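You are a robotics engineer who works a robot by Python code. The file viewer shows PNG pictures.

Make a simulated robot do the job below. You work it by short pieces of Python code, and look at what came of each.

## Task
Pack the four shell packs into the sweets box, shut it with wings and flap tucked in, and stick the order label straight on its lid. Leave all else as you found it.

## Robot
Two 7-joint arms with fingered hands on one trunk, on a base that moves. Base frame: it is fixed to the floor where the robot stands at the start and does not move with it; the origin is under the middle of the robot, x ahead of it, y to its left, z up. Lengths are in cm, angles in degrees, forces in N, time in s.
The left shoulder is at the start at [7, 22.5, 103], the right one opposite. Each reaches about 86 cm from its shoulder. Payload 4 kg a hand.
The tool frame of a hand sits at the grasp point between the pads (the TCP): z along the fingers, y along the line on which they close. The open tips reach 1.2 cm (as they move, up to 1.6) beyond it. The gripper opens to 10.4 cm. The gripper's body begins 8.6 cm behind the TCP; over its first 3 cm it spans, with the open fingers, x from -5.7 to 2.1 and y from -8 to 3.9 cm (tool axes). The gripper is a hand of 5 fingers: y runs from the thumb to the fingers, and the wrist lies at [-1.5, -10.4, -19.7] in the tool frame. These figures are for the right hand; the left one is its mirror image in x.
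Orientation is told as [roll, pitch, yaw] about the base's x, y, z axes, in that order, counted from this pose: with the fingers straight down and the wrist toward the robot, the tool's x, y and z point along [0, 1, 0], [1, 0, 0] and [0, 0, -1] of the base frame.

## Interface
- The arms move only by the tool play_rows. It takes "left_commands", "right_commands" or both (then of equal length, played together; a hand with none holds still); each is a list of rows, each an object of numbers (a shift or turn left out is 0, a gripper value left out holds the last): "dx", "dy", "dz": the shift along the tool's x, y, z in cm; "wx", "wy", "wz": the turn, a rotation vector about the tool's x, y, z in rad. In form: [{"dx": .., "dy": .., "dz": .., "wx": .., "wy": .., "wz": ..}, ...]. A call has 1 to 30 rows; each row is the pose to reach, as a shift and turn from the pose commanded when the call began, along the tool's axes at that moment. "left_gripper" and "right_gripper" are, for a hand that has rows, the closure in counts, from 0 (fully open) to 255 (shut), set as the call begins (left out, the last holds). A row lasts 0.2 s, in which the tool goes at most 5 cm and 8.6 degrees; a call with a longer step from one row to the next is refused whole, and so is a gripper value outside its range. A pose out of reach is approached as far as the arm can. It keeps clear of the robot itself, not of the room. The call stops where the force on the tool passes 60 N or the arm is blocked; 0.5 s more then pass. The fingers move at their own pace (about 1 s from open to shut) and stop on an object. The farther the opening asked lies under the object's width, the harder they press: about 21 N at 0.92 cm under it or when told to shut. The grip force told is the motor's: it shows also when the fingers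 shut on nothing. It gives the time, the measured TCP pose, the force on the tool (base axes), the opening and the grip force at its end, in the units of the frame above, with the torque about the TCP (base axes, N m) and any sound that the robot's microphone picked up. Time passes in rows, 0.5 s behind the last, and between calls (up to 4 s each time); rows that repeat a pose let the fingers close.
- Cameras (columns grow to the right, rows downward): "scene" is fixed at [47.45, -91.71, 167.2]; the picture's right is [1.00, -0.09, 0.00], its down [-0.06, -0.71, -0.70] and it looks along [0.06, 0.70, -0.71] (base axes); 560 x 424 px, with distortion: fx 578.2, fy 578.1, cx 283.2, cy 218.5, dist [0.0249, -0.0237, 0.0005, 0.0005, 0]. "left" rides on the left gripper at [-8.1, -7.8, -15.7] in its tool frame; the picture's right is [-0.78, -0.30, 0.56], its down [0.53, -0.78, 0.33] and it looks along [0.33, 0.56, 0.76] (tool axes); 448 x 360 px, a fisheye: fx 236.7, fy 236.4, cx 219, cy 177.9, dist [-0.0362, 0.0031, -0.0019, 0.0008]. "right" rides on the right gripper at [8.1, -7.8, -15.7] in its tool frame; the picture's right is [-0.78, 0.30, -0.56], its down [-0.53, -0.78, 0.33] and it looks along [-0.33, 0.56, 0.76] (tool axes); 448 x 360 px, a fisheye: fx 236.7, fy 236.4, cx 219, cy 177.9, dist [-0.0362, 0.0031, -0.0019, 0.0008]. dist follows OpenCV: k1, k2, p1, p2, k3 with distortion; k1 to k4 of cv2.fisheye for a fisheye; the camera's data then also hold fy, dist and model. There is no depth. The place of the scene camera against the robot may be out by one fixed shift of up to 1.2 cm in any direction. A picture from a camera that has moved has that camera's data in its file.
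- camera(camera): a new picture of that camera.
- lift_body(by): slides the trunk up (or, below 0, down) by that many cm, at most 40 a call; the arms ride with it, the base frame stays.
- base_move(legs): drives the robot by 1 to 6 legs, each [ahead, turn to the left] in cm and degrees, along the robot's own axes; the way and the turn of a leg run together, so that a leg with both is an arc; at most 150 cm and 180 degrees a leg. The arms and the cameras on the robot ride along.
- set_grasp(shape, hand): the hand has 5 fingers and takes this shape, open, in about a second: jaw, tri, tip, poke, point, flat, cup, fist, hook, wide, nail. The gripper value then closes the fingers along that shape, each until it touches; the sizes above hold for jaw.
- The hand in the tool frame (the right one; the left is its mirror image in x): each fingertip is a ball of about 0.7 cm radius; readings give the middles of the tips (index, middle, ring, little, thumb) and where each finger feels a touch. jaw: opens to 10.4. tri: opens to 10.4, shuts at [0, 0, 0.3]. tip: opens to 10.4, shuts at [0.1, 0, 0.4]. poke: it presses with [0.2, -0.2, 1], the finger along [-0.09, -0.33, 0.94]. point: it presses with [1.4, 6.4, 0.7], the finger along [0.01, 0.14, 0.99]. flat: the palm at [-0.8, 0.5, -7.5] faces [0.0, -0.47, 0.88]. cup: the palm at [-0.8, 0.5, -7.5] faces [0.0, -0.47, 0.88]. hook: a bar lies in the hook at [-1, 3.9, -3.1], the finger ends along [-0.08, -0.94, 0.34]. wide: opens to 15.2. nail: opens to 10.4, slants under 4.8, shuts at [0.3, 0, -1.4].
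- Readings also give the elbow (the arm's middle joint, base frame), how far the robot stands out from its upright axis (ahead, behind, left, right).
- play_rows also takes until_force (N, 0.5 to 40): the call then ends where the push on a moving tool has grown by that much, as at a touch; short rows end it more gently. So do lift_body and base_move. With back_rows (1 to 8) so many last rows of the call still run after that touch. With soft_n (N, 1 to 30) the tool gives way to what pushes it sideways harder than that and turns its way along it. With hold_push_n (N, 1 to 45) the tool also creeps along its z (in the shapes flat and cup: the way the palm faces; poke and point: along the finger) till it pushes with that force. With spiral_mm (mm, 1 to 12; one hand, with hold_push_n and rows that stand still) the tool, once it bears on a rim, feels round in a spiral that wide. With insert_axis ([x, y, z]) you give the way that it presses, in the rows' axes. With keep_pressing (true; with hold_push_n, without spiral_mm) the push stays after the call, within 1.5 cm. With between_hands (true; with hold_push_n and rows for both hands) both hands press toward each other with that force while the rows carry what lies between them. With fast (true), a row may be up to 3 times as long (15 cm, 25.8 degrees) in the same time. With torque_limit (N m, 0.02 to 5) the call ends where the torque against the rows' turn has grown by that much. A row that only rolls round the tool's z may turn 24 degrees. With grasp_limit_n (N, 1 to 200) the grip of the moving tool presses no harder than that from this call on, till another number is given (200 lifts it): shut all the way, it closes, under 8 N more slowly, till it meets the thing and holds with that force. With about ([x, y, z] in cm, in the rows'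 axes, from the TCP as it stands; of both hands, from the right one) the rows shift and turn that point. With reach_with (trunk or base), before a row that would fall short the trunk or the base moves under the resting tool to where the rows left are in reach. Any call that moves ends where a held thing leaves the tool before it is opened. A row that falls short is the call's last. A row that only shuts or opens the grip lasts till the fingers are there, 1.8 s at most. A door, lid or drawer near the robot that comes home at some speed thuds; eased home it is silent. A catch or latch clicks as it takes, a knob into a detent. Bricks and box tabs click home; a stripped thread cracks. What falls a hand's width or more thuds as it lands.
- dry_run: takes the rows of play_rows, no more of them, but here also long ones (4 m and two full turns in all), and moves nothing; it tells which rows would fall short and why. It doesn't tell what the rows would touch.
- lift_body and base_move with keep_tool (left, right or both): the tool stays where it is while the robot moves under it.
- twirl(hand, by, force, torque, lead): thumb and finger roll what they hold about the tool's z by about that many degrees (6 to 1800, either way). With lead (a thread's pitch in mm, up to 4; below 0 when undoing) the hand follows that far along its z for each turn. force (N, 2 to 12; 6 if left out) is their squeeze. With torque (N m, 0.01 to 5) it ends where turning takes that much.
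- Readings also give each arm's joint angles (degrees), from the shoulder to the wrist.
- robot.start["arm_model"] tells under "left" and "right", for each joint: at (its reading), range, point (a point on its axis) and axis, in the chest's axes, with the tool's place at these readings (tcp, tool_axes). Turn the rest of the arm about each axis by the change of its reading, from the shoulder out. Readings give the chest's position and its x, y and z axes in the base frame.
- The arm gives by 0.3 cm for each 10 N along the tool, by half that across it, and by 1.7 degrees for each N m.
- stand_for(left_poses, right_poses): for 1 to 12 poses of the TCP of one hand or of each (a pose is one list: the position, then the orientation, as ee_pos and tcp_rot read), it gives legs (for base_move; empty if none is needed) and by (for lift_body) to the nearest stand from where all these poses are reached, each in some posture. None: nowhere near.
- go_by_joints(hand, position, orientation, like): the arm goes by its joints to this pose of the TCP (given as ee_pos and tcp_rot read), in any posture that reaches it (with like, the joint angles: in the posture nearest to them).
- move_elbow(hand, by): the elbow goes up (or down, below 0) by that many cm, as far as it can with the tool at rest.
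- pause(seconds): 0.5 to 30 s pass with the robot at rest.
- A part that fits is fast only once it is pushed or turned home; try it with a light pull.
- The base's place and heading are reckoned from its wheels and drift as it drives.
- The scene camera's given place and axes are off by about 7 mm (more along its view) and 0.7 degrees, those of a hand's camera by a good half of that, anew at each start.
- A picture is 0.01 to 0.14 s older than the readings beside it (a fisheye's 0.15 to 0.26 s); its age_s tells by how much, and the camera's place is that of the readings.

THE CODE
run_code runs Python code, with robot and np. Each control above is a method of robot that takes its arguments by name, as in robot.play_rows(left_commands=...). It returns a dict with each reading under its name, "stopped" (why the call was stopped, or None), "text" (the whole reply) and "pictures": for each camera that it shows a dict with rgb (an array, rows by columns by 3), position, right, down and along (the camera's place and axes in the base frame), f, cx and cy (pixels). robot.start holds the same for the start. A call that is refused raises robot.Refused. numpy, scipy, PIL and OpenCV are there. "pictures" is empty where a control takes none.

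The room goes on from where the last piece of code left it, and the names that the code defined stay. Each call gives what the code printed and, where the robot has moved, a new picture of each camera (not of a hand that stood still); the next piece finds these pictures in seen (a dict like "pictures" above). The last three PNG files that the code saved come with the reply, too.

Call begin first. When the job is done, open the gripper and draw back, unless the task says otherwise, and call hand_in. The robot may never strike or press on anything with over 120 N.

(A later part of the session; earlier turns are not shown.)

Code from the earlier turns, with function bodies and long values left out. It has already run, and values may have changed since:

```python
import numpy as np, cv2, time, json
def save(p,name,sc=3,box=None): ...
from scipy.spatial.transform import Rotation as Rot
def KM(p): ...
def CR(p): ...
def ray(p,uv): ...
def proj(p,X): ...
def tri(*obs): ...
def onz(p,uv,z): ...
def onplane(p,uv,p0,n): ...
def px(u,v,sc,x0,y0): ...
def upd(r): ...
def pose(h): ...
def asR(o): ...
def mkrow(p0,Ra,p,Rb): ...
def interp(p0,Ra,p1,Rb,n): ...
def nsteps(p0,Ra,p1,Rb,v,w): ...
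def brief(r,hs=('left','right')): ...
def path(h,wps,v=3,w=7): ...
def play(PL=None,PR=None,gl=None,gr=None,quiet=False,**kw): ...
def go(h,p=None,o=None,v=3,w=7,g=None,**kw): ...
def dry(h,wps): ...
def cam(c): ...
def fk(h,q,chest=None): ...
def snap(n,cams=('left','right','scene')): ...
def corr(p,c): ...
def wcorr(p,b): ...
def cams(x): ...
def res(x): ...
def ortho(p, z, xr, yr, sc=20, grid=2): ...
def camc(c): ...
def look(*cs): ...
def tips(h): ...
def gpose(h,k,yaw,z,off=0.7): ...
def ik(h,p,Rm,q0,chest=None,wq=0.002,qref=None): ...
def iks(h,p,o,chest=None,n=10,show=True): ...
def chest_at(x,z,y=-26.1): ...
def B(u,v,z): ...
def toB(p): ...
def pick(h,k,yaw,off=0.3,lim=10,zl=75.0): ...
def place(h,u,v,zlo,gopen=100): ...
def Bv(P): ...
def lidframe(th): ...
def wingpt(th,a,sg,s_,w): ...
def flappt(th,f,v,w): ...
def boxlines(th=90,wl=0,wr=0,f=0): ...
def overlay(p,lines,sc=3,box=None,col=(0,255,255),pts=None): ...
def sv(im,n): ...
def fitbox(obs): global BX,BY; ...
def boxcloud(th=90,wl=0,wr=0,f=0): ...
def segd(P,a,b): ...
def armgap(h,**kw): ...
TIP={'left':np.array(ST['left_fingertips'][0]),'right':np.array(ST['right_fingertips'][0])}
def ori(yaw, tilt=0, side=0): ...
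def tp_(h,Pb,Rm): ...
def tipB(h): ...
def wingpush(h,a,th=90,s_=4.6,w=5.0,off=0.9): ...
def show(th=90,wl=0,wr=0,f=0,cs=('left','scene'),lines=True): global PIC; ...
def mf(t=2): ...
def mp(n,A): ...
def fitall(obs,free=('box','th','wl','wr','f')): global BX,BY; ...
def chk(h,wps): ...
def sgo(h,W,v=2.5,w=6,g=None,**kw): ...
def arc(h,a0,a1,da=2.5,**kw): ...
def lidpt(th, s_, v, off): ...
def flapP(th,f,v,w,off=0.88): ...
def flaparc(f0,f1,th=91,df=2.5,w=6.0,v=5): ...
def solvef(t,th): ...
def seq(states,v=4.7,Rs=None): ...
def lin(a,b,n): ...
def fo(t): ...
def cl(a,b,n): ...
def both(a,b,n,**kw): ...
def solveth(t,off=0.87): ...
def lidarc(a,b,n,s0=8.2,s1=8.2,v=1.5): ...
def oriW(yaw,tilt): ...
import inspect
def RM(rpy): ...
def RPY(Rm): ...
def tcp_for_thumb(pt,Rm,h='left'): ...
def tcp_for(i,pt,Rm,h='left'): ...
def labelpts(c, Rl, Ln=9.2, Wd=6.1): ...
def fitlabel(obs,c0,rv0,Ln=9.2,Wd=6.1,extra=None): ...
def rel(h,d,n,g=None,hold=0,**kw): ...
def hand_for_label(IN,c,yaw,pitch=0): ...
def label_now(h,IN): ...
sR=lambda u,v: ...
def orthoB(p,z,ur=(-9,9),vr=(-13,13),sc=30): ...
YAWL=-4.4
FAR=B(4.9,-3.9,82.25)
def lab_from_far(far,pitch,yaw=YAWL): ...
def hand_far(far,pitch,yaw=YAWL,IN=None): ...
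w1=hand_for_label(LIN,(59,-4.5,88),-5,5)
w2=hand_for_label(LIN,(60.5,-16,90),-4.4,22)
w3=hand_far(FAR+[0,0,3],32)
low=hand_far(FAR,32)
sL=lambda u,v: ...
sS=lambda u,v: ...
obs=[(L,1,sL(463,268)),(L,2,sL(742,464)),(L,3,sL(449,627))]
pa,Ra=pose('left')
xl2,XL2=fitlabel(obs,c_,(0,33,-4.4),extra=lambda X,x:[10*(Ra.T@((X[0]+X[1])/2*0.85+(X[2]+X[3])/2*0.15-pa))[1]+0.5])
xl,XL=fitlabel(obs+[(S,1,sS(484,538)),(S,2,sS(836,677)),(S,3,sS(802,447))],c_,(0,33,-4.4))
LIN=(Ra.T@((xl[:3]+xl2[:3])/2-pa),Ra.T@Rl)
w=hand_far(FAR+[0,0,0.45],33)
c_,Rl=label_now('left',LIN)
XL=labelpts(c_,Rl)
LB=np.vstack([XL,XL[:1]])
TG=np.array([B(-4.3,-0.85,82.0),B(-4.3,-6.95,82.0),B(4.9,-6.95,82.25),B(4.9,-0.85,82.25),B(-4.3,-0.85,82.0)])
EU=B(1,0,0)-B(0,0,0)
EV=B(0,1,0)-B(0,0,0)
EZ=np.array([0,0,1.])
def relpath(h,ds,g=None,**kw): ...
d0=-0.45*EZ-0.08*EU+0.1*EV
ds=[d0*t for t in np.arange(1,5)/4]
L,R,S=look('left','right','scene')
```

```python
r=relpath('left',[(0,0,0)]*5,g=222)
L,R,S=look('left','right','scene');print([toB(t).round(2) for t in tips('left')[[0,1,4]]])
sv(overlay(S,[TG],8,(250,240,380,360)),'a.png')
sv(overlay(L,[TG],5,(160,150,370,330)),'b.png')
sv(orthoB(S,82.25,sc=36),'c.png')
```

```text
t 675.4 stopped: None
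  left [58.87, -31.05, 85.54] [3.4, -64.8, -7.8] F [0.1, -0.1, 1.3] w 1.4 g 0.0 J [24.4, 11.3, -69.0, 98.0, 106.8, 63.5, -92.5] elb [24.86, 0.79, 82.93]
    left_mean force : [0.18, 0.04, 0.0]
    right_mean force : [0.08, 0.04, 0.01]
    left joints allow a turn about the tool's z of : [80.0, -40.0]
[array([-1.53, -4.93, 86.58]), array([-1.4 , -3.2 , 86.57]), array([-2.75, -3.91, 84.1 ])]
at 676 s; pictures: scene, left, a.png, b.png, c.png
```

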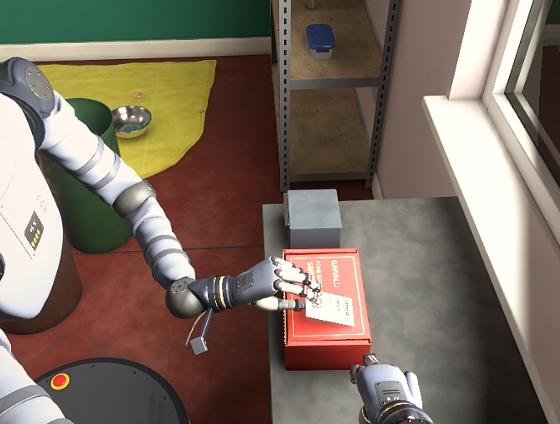

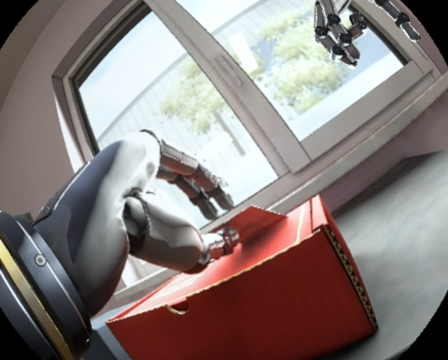

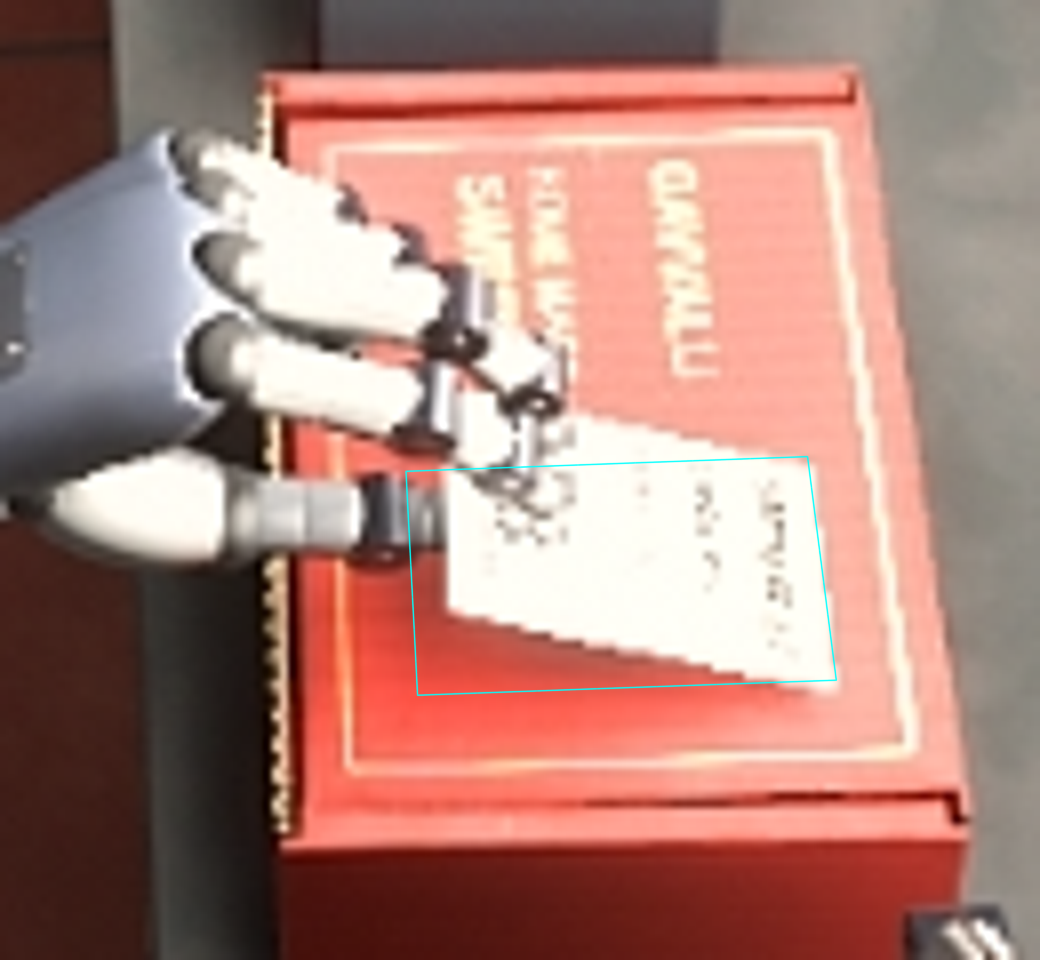

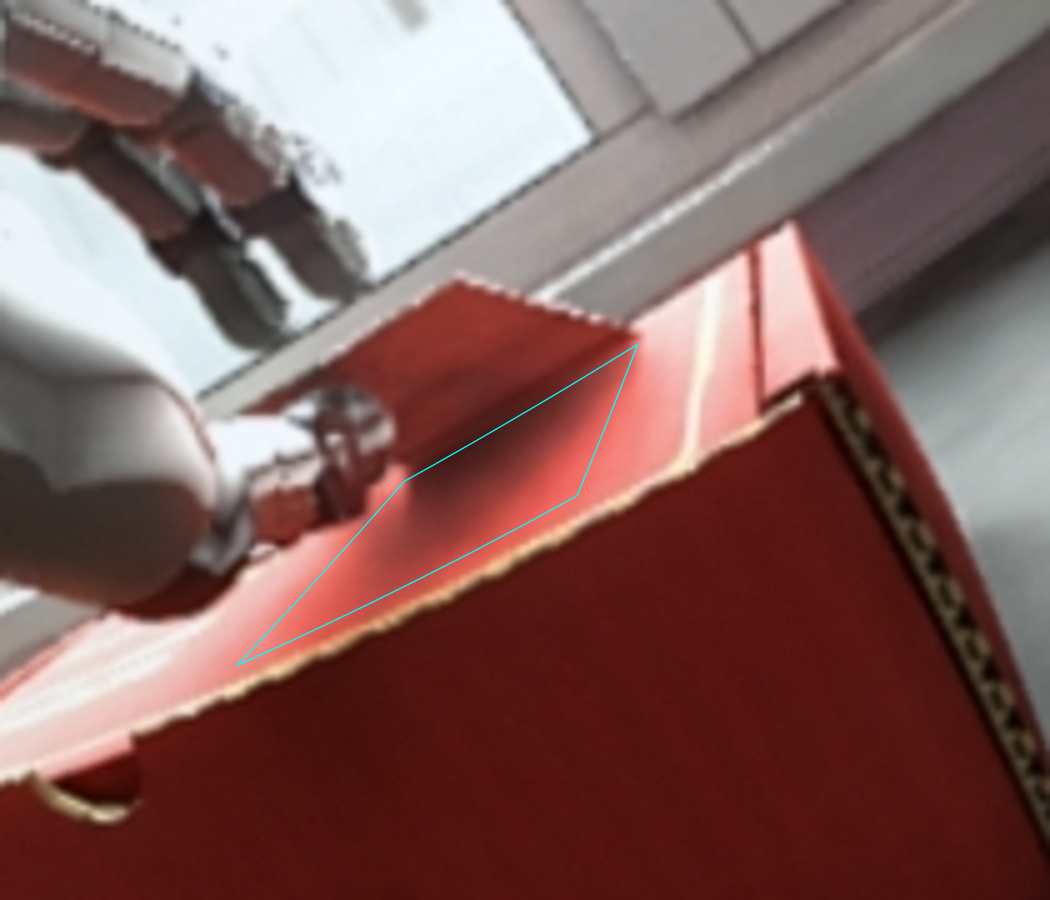

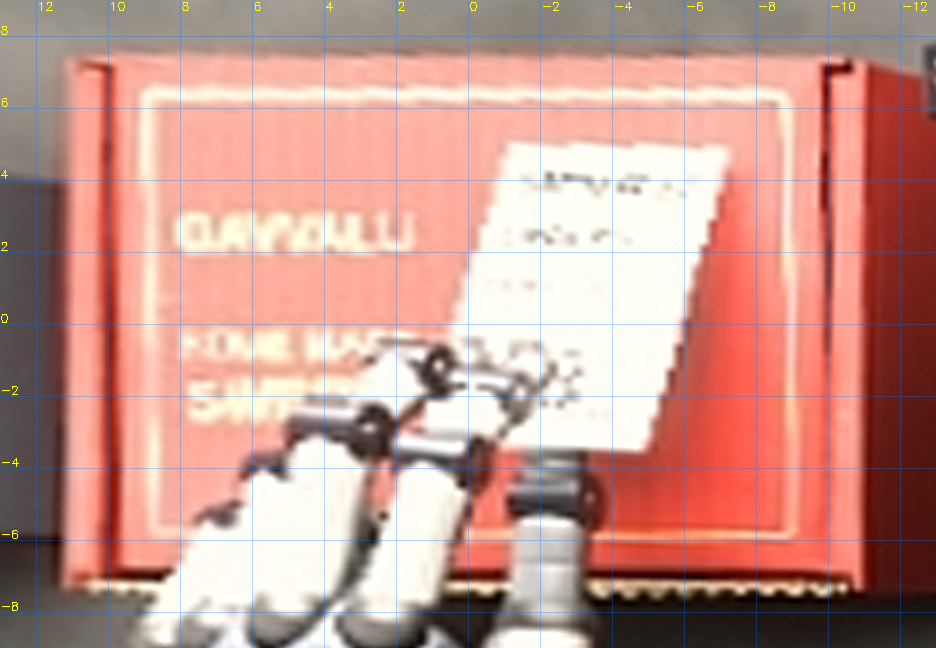

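```python
d1=-0.6*EZ-0.2*EU-0.15*EV
ds=[d1*t for t in np.arange(1,7)/6]
r=relpath('left',ds,until_force=1.8)
mf(0.5)
S1,=look('scene')
r=relpath('left',[-0.5*EU*t for t in np.arange(1,5)/4])
L,R,S=look('left','right','scene');print([toB(t).round(2) for t in tips('left')[[0,1,4]]])
sv(orthoB(S1,82.25,(-9,9),(-11,4),sc=45),'a.png')
sv(overlay(L,[TG],5,(160,150,370,330)),'b.png')
sv(orthoB(S,82.25,(-9,9),(-11,4),sc=45),'c.png')
```

```text
t 677.5 stopped: None
  left [58.46, -31.29, 84.92] [3.4, -64.7, -7.7] F [-0.4, -0.5, 0.0] w 1.4 g 0.1 J [23.9, 11.2, -69.4, 97.3, 105.8, 63.7, -91.5] elb [24.4, 0.58, 82.79]
    left joints allow a turn about the tool's z of : [80.0, -40.0]
meanF L [-0.29, 0.24, 0.11] R [-0.15, 0.25, -0.53] touch None None
t 679.7 stopped: None
  left [58.17, -31.15, 84.93] [3.5, -64.5, -7.7] F [0.7, 0.0, 0.0] w 1.4 g 0.0 J [23.4, 11.4, -69.6, 98.1, 105.6, 64.0, -92.0] elb [24.24, 1.05, 82.8]
    left joints allow a turn about the tool's z of : [80.0, -40.0]
[array([-2.2 , -5.09, 85.96]), array([-2.08, -3.36, 85.95]), array([-3.43, -4.07, 83.5 ])]
at 680 s; pictures: scene, left, a.png, b.png, c.png
```

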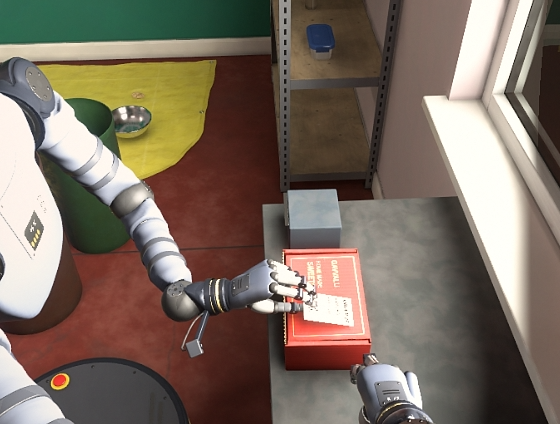

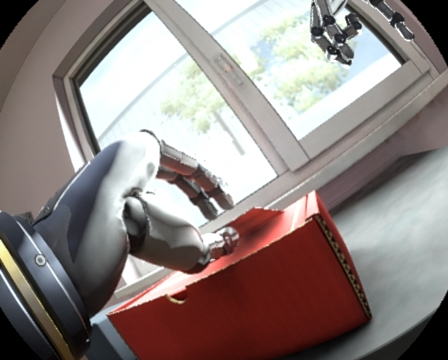

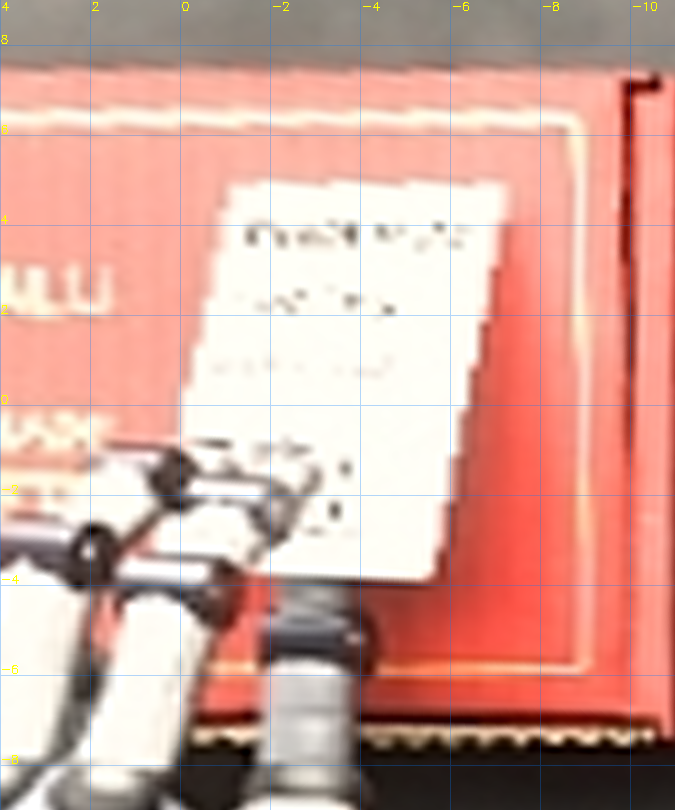

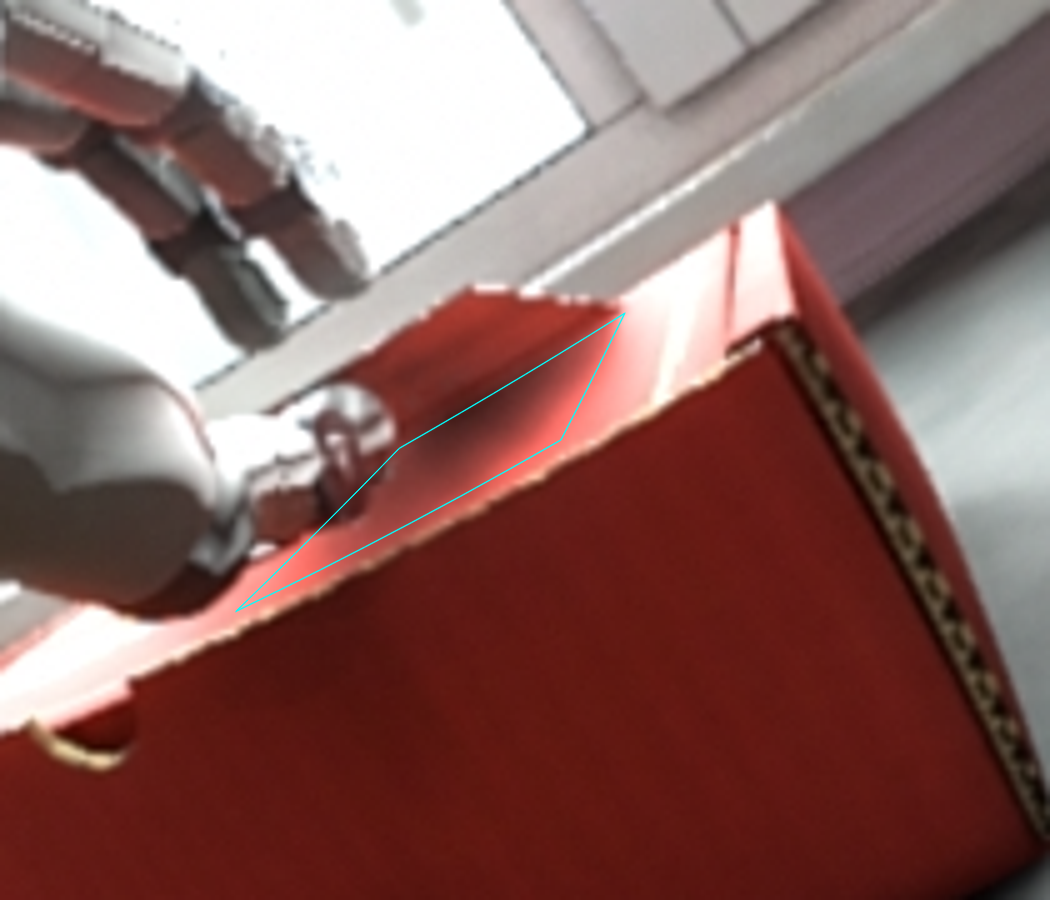

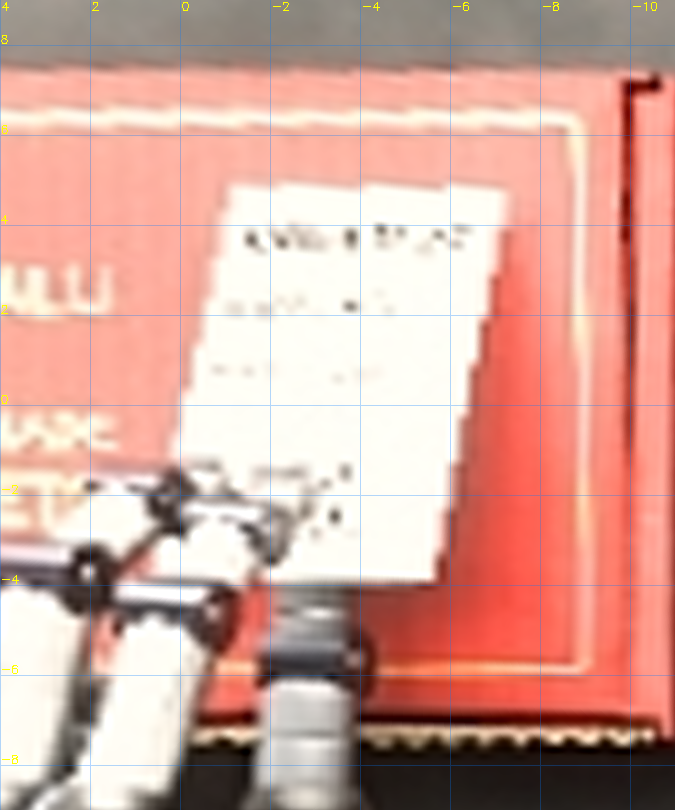

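```python
r=relpath('left',[(-2.4*EU-0.08*EV)*t for t in np.arange(1,21)/20],until_force=2.5)
L,R,S=look('left','right','scene');print([toB(t).round(2) for t in tips('left')[[0,1,4]]])
sv(overlay(S,[TG],8,(250,240,380,360)),'a.png')
sv(overlay(L,[TG],5,(160,150,370,330)),'b.png')
sv(orthoB(S,82.2,(-9,9),(-11,4),sc=45),'c.png')
```

```text
t 684.7 stopped: None
  left [55.6, -31.11, 84.88] [3.5, -64.7, -7.8] F [-0.7, -0.3, 0.4] w 1.4 g 0.1 J [21.6, 12.6, -71.6, 101.5, 104.4, 66.5, -93.2] elb [23.42, 1.59, 82.48]
    left joints allow a turn about the tool's z of : [80.0, -50.0]
[array([-4.78, -5.21, 85.92]), array([-4.66, -3.48, 85.92]), array([-6.01, -4.2 , 83.46])]
at 685 s; pictures: scene, left, a.png, b.png, c.png
```

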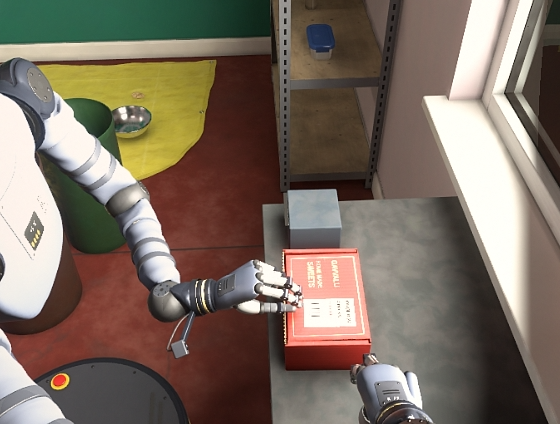

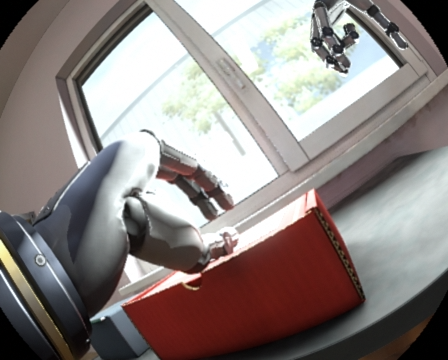

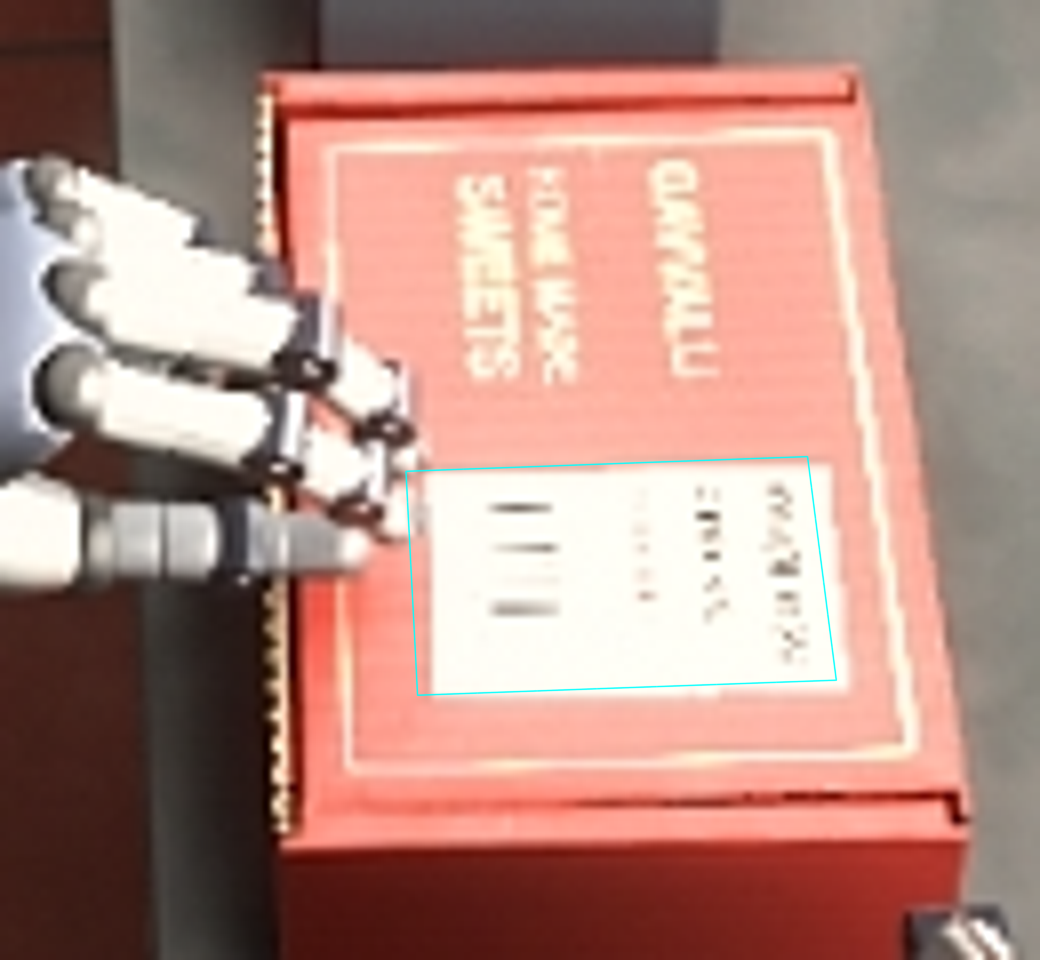

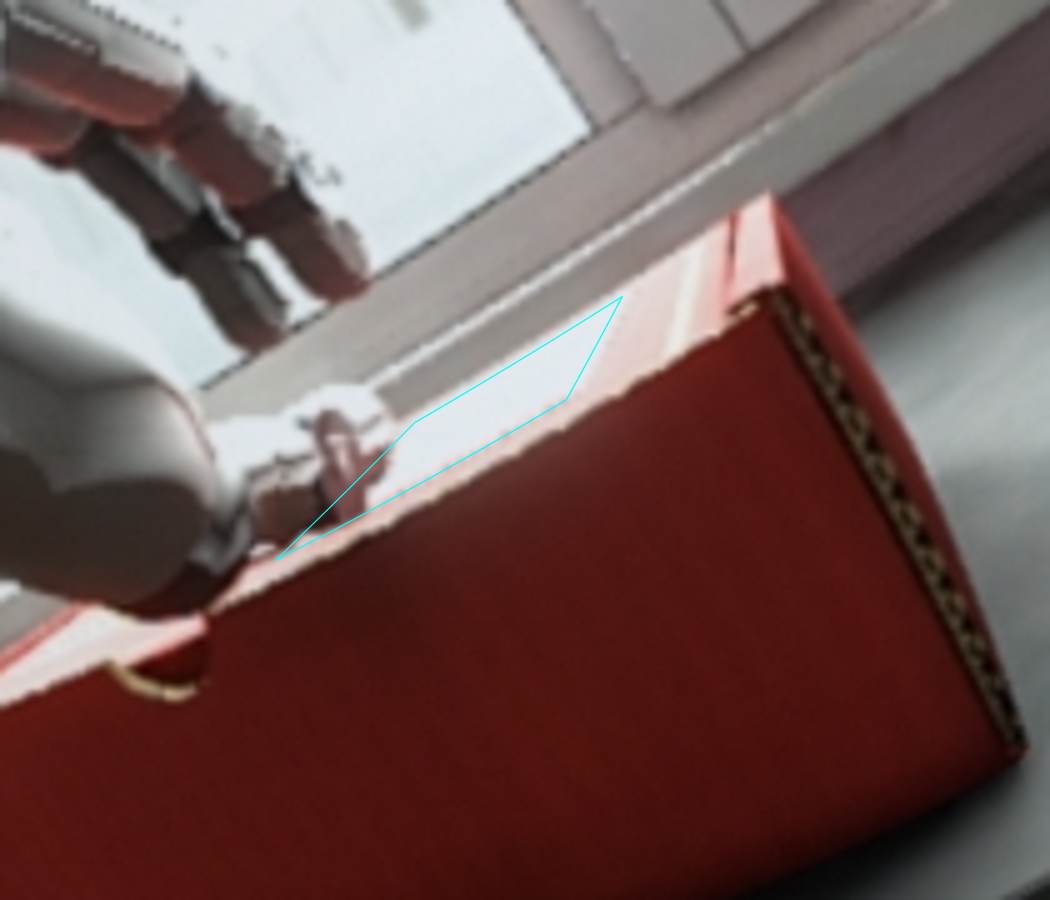

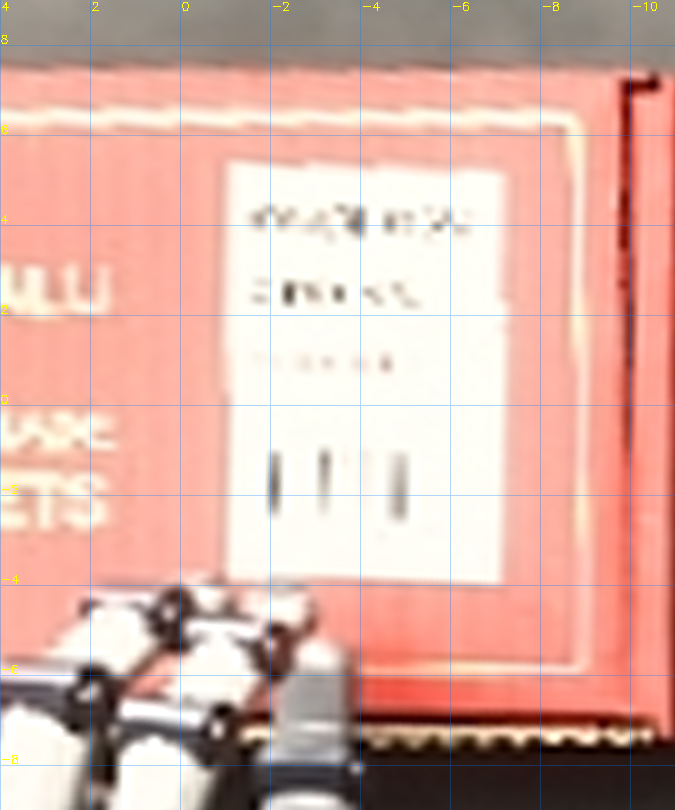

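```python
pa,Ra=pose('left')
r=sgo('left',[(pa-EU*3+EZ*2,Ra),(pa-EU*6+EZ*5,Ra),(np.array([46,-10,92.]),oriW(-4,60))],v=2,w=4)
r=upd(robot.set_grasp(shape='point',hand='right'))
r=sgo('right',[(np.array([66,-45,93.]),oriW(88,5)),(np.array([67,-37,91.5]),oriW(86,0))],v=2,w=4)
R,S=look('right','scene')
sv(orthoB(R,82.15,sc=40),'a.png');save(R,'b.png',2.5)
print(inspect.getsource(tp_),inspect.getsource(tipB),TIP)
```

```text
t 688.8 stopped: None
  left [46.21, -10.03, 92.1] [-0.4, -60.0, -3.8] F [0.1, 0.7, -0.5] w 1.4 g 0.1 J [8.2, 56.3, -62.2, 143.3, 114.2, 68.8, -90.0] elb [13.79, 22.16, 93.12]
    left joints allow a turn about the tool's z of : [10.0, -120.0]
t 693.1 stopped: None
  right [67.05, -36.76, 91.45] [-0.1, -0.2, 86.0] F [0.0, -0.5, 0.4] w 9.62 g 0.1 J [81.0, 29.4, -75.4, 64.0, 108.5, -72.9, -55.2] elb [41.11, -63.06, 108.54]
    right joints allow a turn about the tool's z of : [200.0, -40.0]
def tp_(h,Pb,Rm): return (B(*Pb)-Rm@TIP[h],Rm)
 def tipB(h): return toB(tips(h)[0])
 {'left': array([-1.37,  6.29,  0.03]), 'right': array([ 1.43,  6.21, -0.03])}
at 694 s; pictures: scene, right, left, a.png, b.png
```

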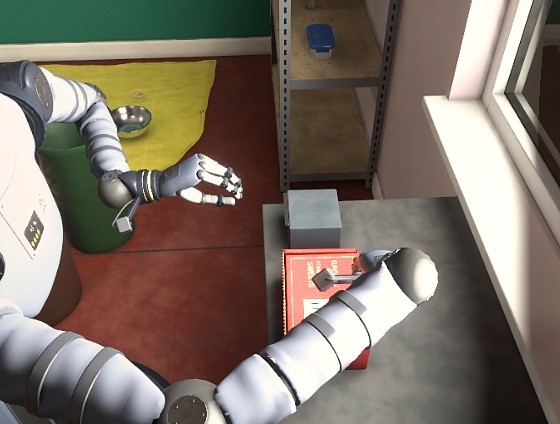

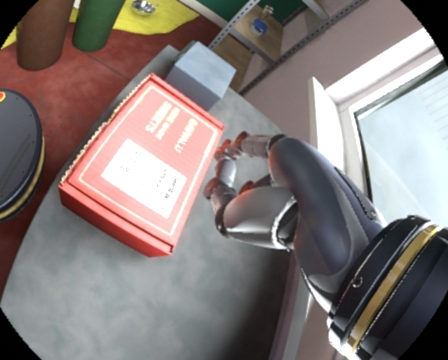

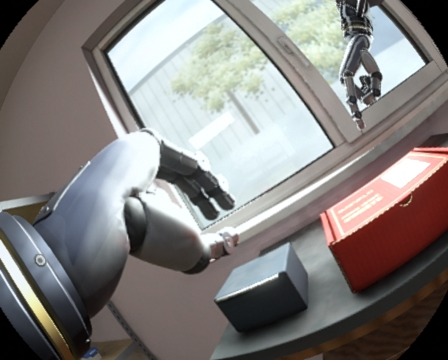

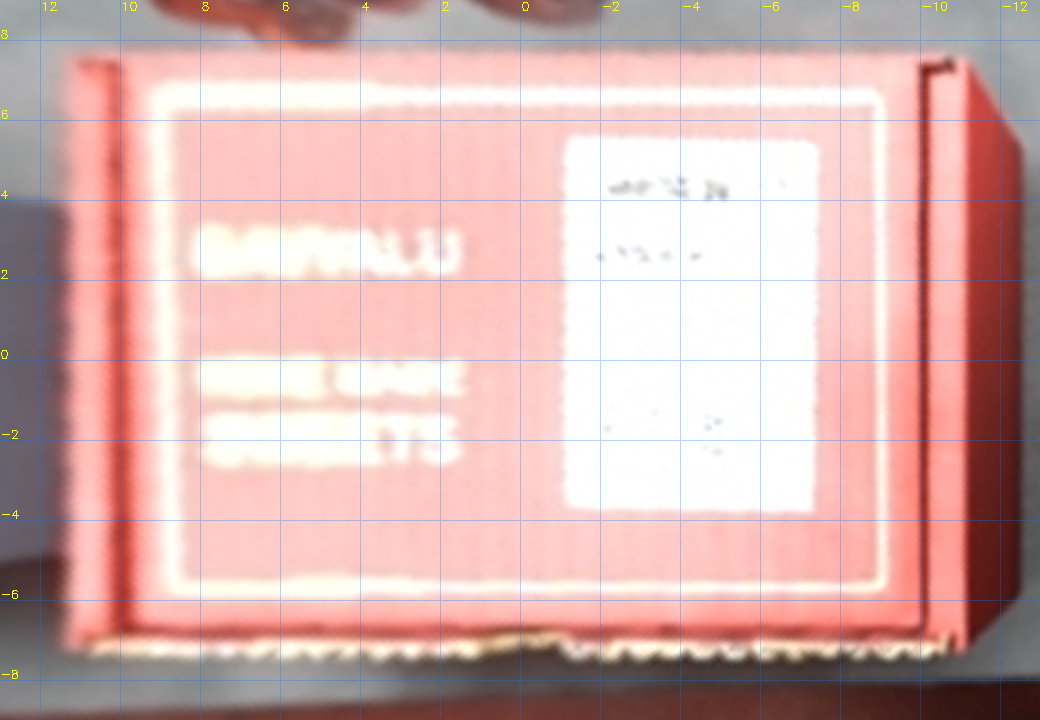

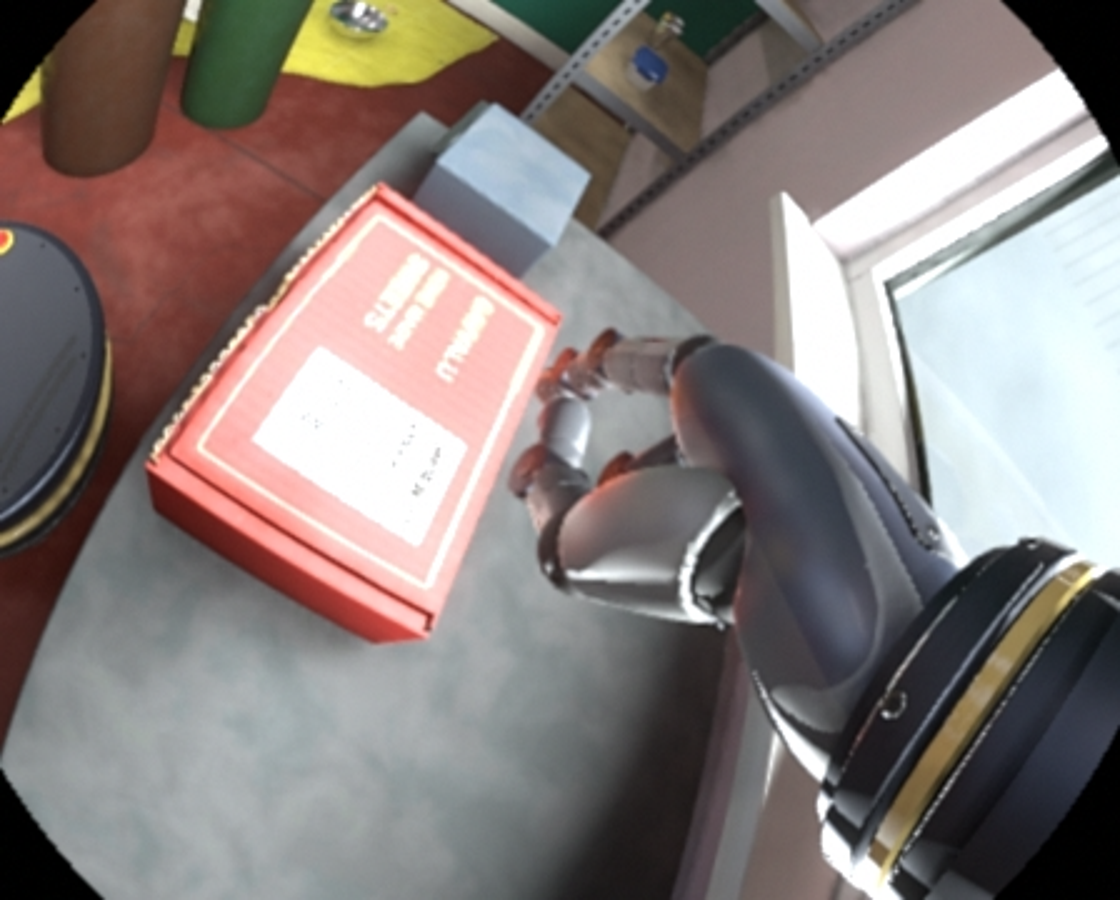

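```python
OPR=ori(85,4)
r=sgo('right',[tp_('right',(0.7,-4.15,86.5),OPR),tp_('right',(0.7,-4.15,83.8),OPR)],v=1.5,w=3)
r=go('right',*tp_('right',(0.7,-4.15,83.6),OPR));print(tipB('right'))
r=rel('right',(0,0,-1.0),10,until_force=2);print(tipB('right'))
mf(1)
for i in range(6):
    r=upd(robot.play_rows(right_commands=[mkrow(*pose('right'),pose('right')[0]-[0,0,0.08],pose('right')[1])]*4))
    print(tipB('right').round(2),r['right_mean force'],r.get('right_touch'),r.get('heard'))
    if r['right_mean force'][2]>5.5:break
L,R,S=look('left','right','scene')
sv(overlay(L,[],6,(290,90,448,260)),'a.png');save(R,'b.png',2.5)
```

```text
t 695.3 stopped: None
  right [62.26, -37.99, 83.26] [-0.3, -3.5, 80.8] F [-0.1, -0.5, 0.3] w 9.62 g 0.0 J [70.5, 40.0, -77.1, 80.8, 104.9, -58.3, -49.6] elb [37.16, -68.31, 104.16]
    right joints allow a turn about the tool's z of : [200.0, -120.0]
t 695.8 stopped: None
  right [62.48, -37.82, 83.29] [0.4, -4.0, 80.8] F [-0.9, 0.2, 0.1] w 9.62 g 0.0 J [70.3, 39.5, -76.8, 80.0, 105.6, -58.5, -50.1] elb [37.14, -68.27, 103.73]
    right joints allow a turn about the tool's z of : [210.0, -120.0]
[ 0.88 -4.08 83.77]
t 698.3 stopped: None
  right [62.23, -37.82, 82.3] [0.4, -4.2, 80.9] F [0.2, -0.7, 2.0] w 9.62 g 0.1 J [69.2, 39.2, -76.7, 79.4, 105.4, -57.8, -51.0] elb [37.23, -67.76, 103.21]
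    right_touch : [[1.39, 6.29, 0.48], None, None, None, None]
    right joints allow a turn about the tool's z of : [210.0, -120.0]
[ 0.62 -4.1  82.8 ]
meanF L [0.06, -0.17, 0.19] R [-0.48, -0.2, 1.82] touch None [[1.44, 6.24, 0.51], None, None, None, None]
[ 0.62 -4.16 82.8 ] [-0.26, -0.23, 2.21] [[1.37, 6.3, 0.47], None, None, None, None] None
[ 0.68 -4.27 82.73] [-0.39, 0.29, 3.09] [[1.41, 6.19, 0.46], None, None, None, None] None
[ 0.62 -4.04 82.58] [-0.66, -0.51, 4.75] [[1.42, 6.24, 0.5], None, None, None, None] None
[ 0.6  -4.09 82.55] [-0.35, -0.27, 4.86] [[1.28, 6.37, 0.47], None, None, None, None] None
[ 0.6  -4.07 82.54] [-0.61, 0.55, 4.54] [[1.3, 6.32, 0.44], None, None, None, None] None
[ 0.6  -4.   82.62] [-0.75, -0.22, 5.9] [[1.33, 6.38, 0.5], None, None, None, None] None
at 706 s; pictures: scene, right, a.png, b.png
```

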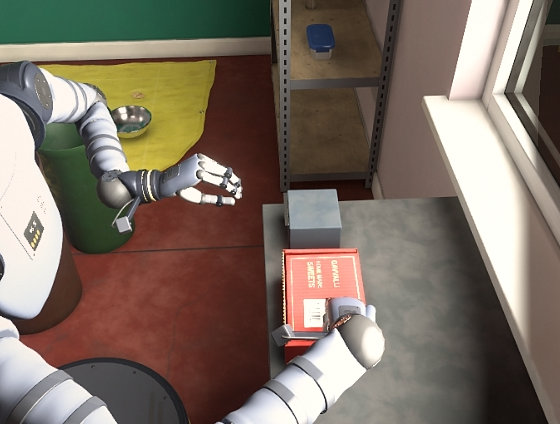

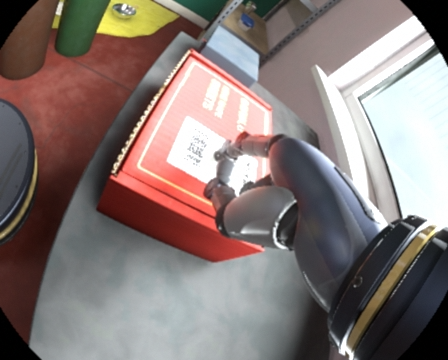

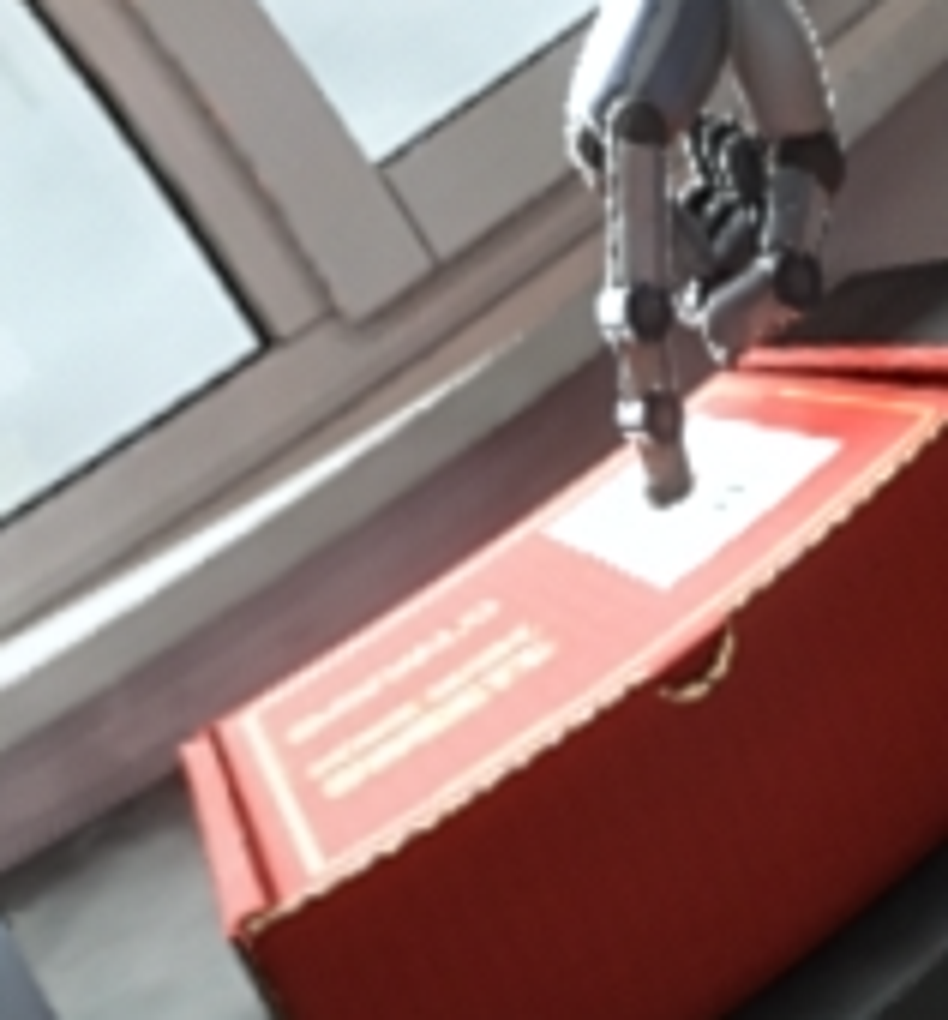

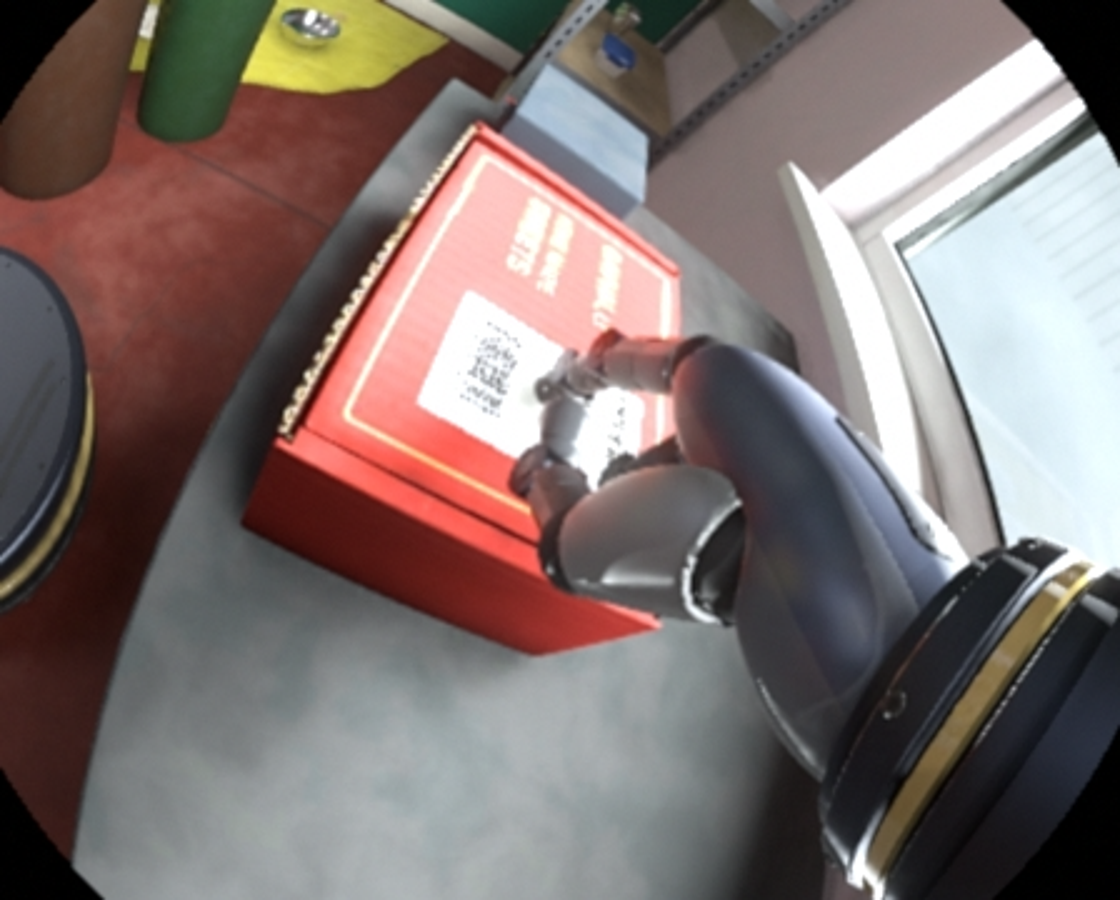

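```python
r=rel('right',(0,0,1.6),5)
def press(u,v,F=5,zmin=82.2):
    r_=play(None,path('right',[tp_('right',(u,v,84.1),OPR)],1.5,3)+path('right',[tp_('right',(u,v,84.1),OPR)],50,50),quiet=True)
    r_=play(None,path('right',[tp_('right',(u,v,83.5),OPR)],0.4,3),quiet=True)
    z0=tipB('right')[2];p_,Rm_=pose('right');n=14
    r_=upd(robot.play_rows(right_commands=[mkrow(p_,Rm_,p_-[0,0,(z0-zmin)*t],Rm_) for t in np.arange(1,n+1)/n],until_force=F))
    r_=upd(robot.pause(seconds=1));print((u,v),tipB('right').round(2),r_['right_mean force'],r_.get('heard'))
    p_,Rm_=pose('right');upd(robot.play_rows(right_commands=[mkrow(p_,Rm_,p_+[0,0,1.5*t],Rm_) for t in np.arange(1,5)/4]))
for u,v in((4.2,-4.15),(4.2,-2.3),(4.2,-6.1),(0.7,-6.1),(-2.6,-6.1),(-2.6,-4.15),(-2.6,-2.3),(0.7,-2.3)):
    press(u,v)
r=sgo('right',[tp_('right',(0.7,-3,87),OPR),(np.array([67,-37,91.5]),oriW(86,0))],v=2,w=4)
L,R,S=look('left','right','scene')
sv(orthoB(R,82.15,sc=40),'a.png');sv(overlay(L,[],6,(290,110,448,300)),'b.png')
```

```text
t 707.1 stopped: None
  right [62.27, -37.74, 83.32] [0.2, -4.2, 80.9] F [0.1, 0.3, 0.3] w 9.6 g 0.0 J [70.9, 39.7, -77.7, 80.1, 106.3, -58.0, -50.3] elb [37.33, -68.29, 104.38]
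    right joints allow a turn about the tool's z of : [210.0, -120.0]
(4.2, -4.15) [ 4.14 -4.07 82.89] [0.45, 0.33, 2.63] None
(4.2, -2.3) [ 4.29 -2.12 83.04] [0.45, -0.25, 2.58] None
(4.2, -6.1) [ 4.26 -5.83 82.88] [-0.03, 0.04, 3.15] None
(0.7, -6.1) [ 1.09 -5.95 82.76] [-0.11, -0.04, 2.05] None
(-2.6, -6.1) [-2.63 -5.97 82.61] [0.24, 0.07, 2.62] None
(-2.6, -4.15) [-2.65 -4.12 82.64] [0.27, -0.38, 2.18] None
(-2.6, -2.3) [-2.5  -2.19 82.61] [-0.1, 0.44, 2.71] None
(0.7, -2.3) [ 0.74 -2.26 82.67] [0.32, -0.26, 2.84] None
t 766.5 stopped: None
  right [67.01, -36.8, 91.6] [0.6, 0.3, 86.0] F [-0.2, -0.8, -0.5] w 9.59 g 0.0 J [77.4, 27.7, -67.1, 63.2, 101.9, -77.8, -53.9] elb [41.16, -62.39, 106.72]
    right joints allow a turn about the tool's z of : [200.0, -40.0]
at 767 s; pictures: scene, right, a.png, b.png
```

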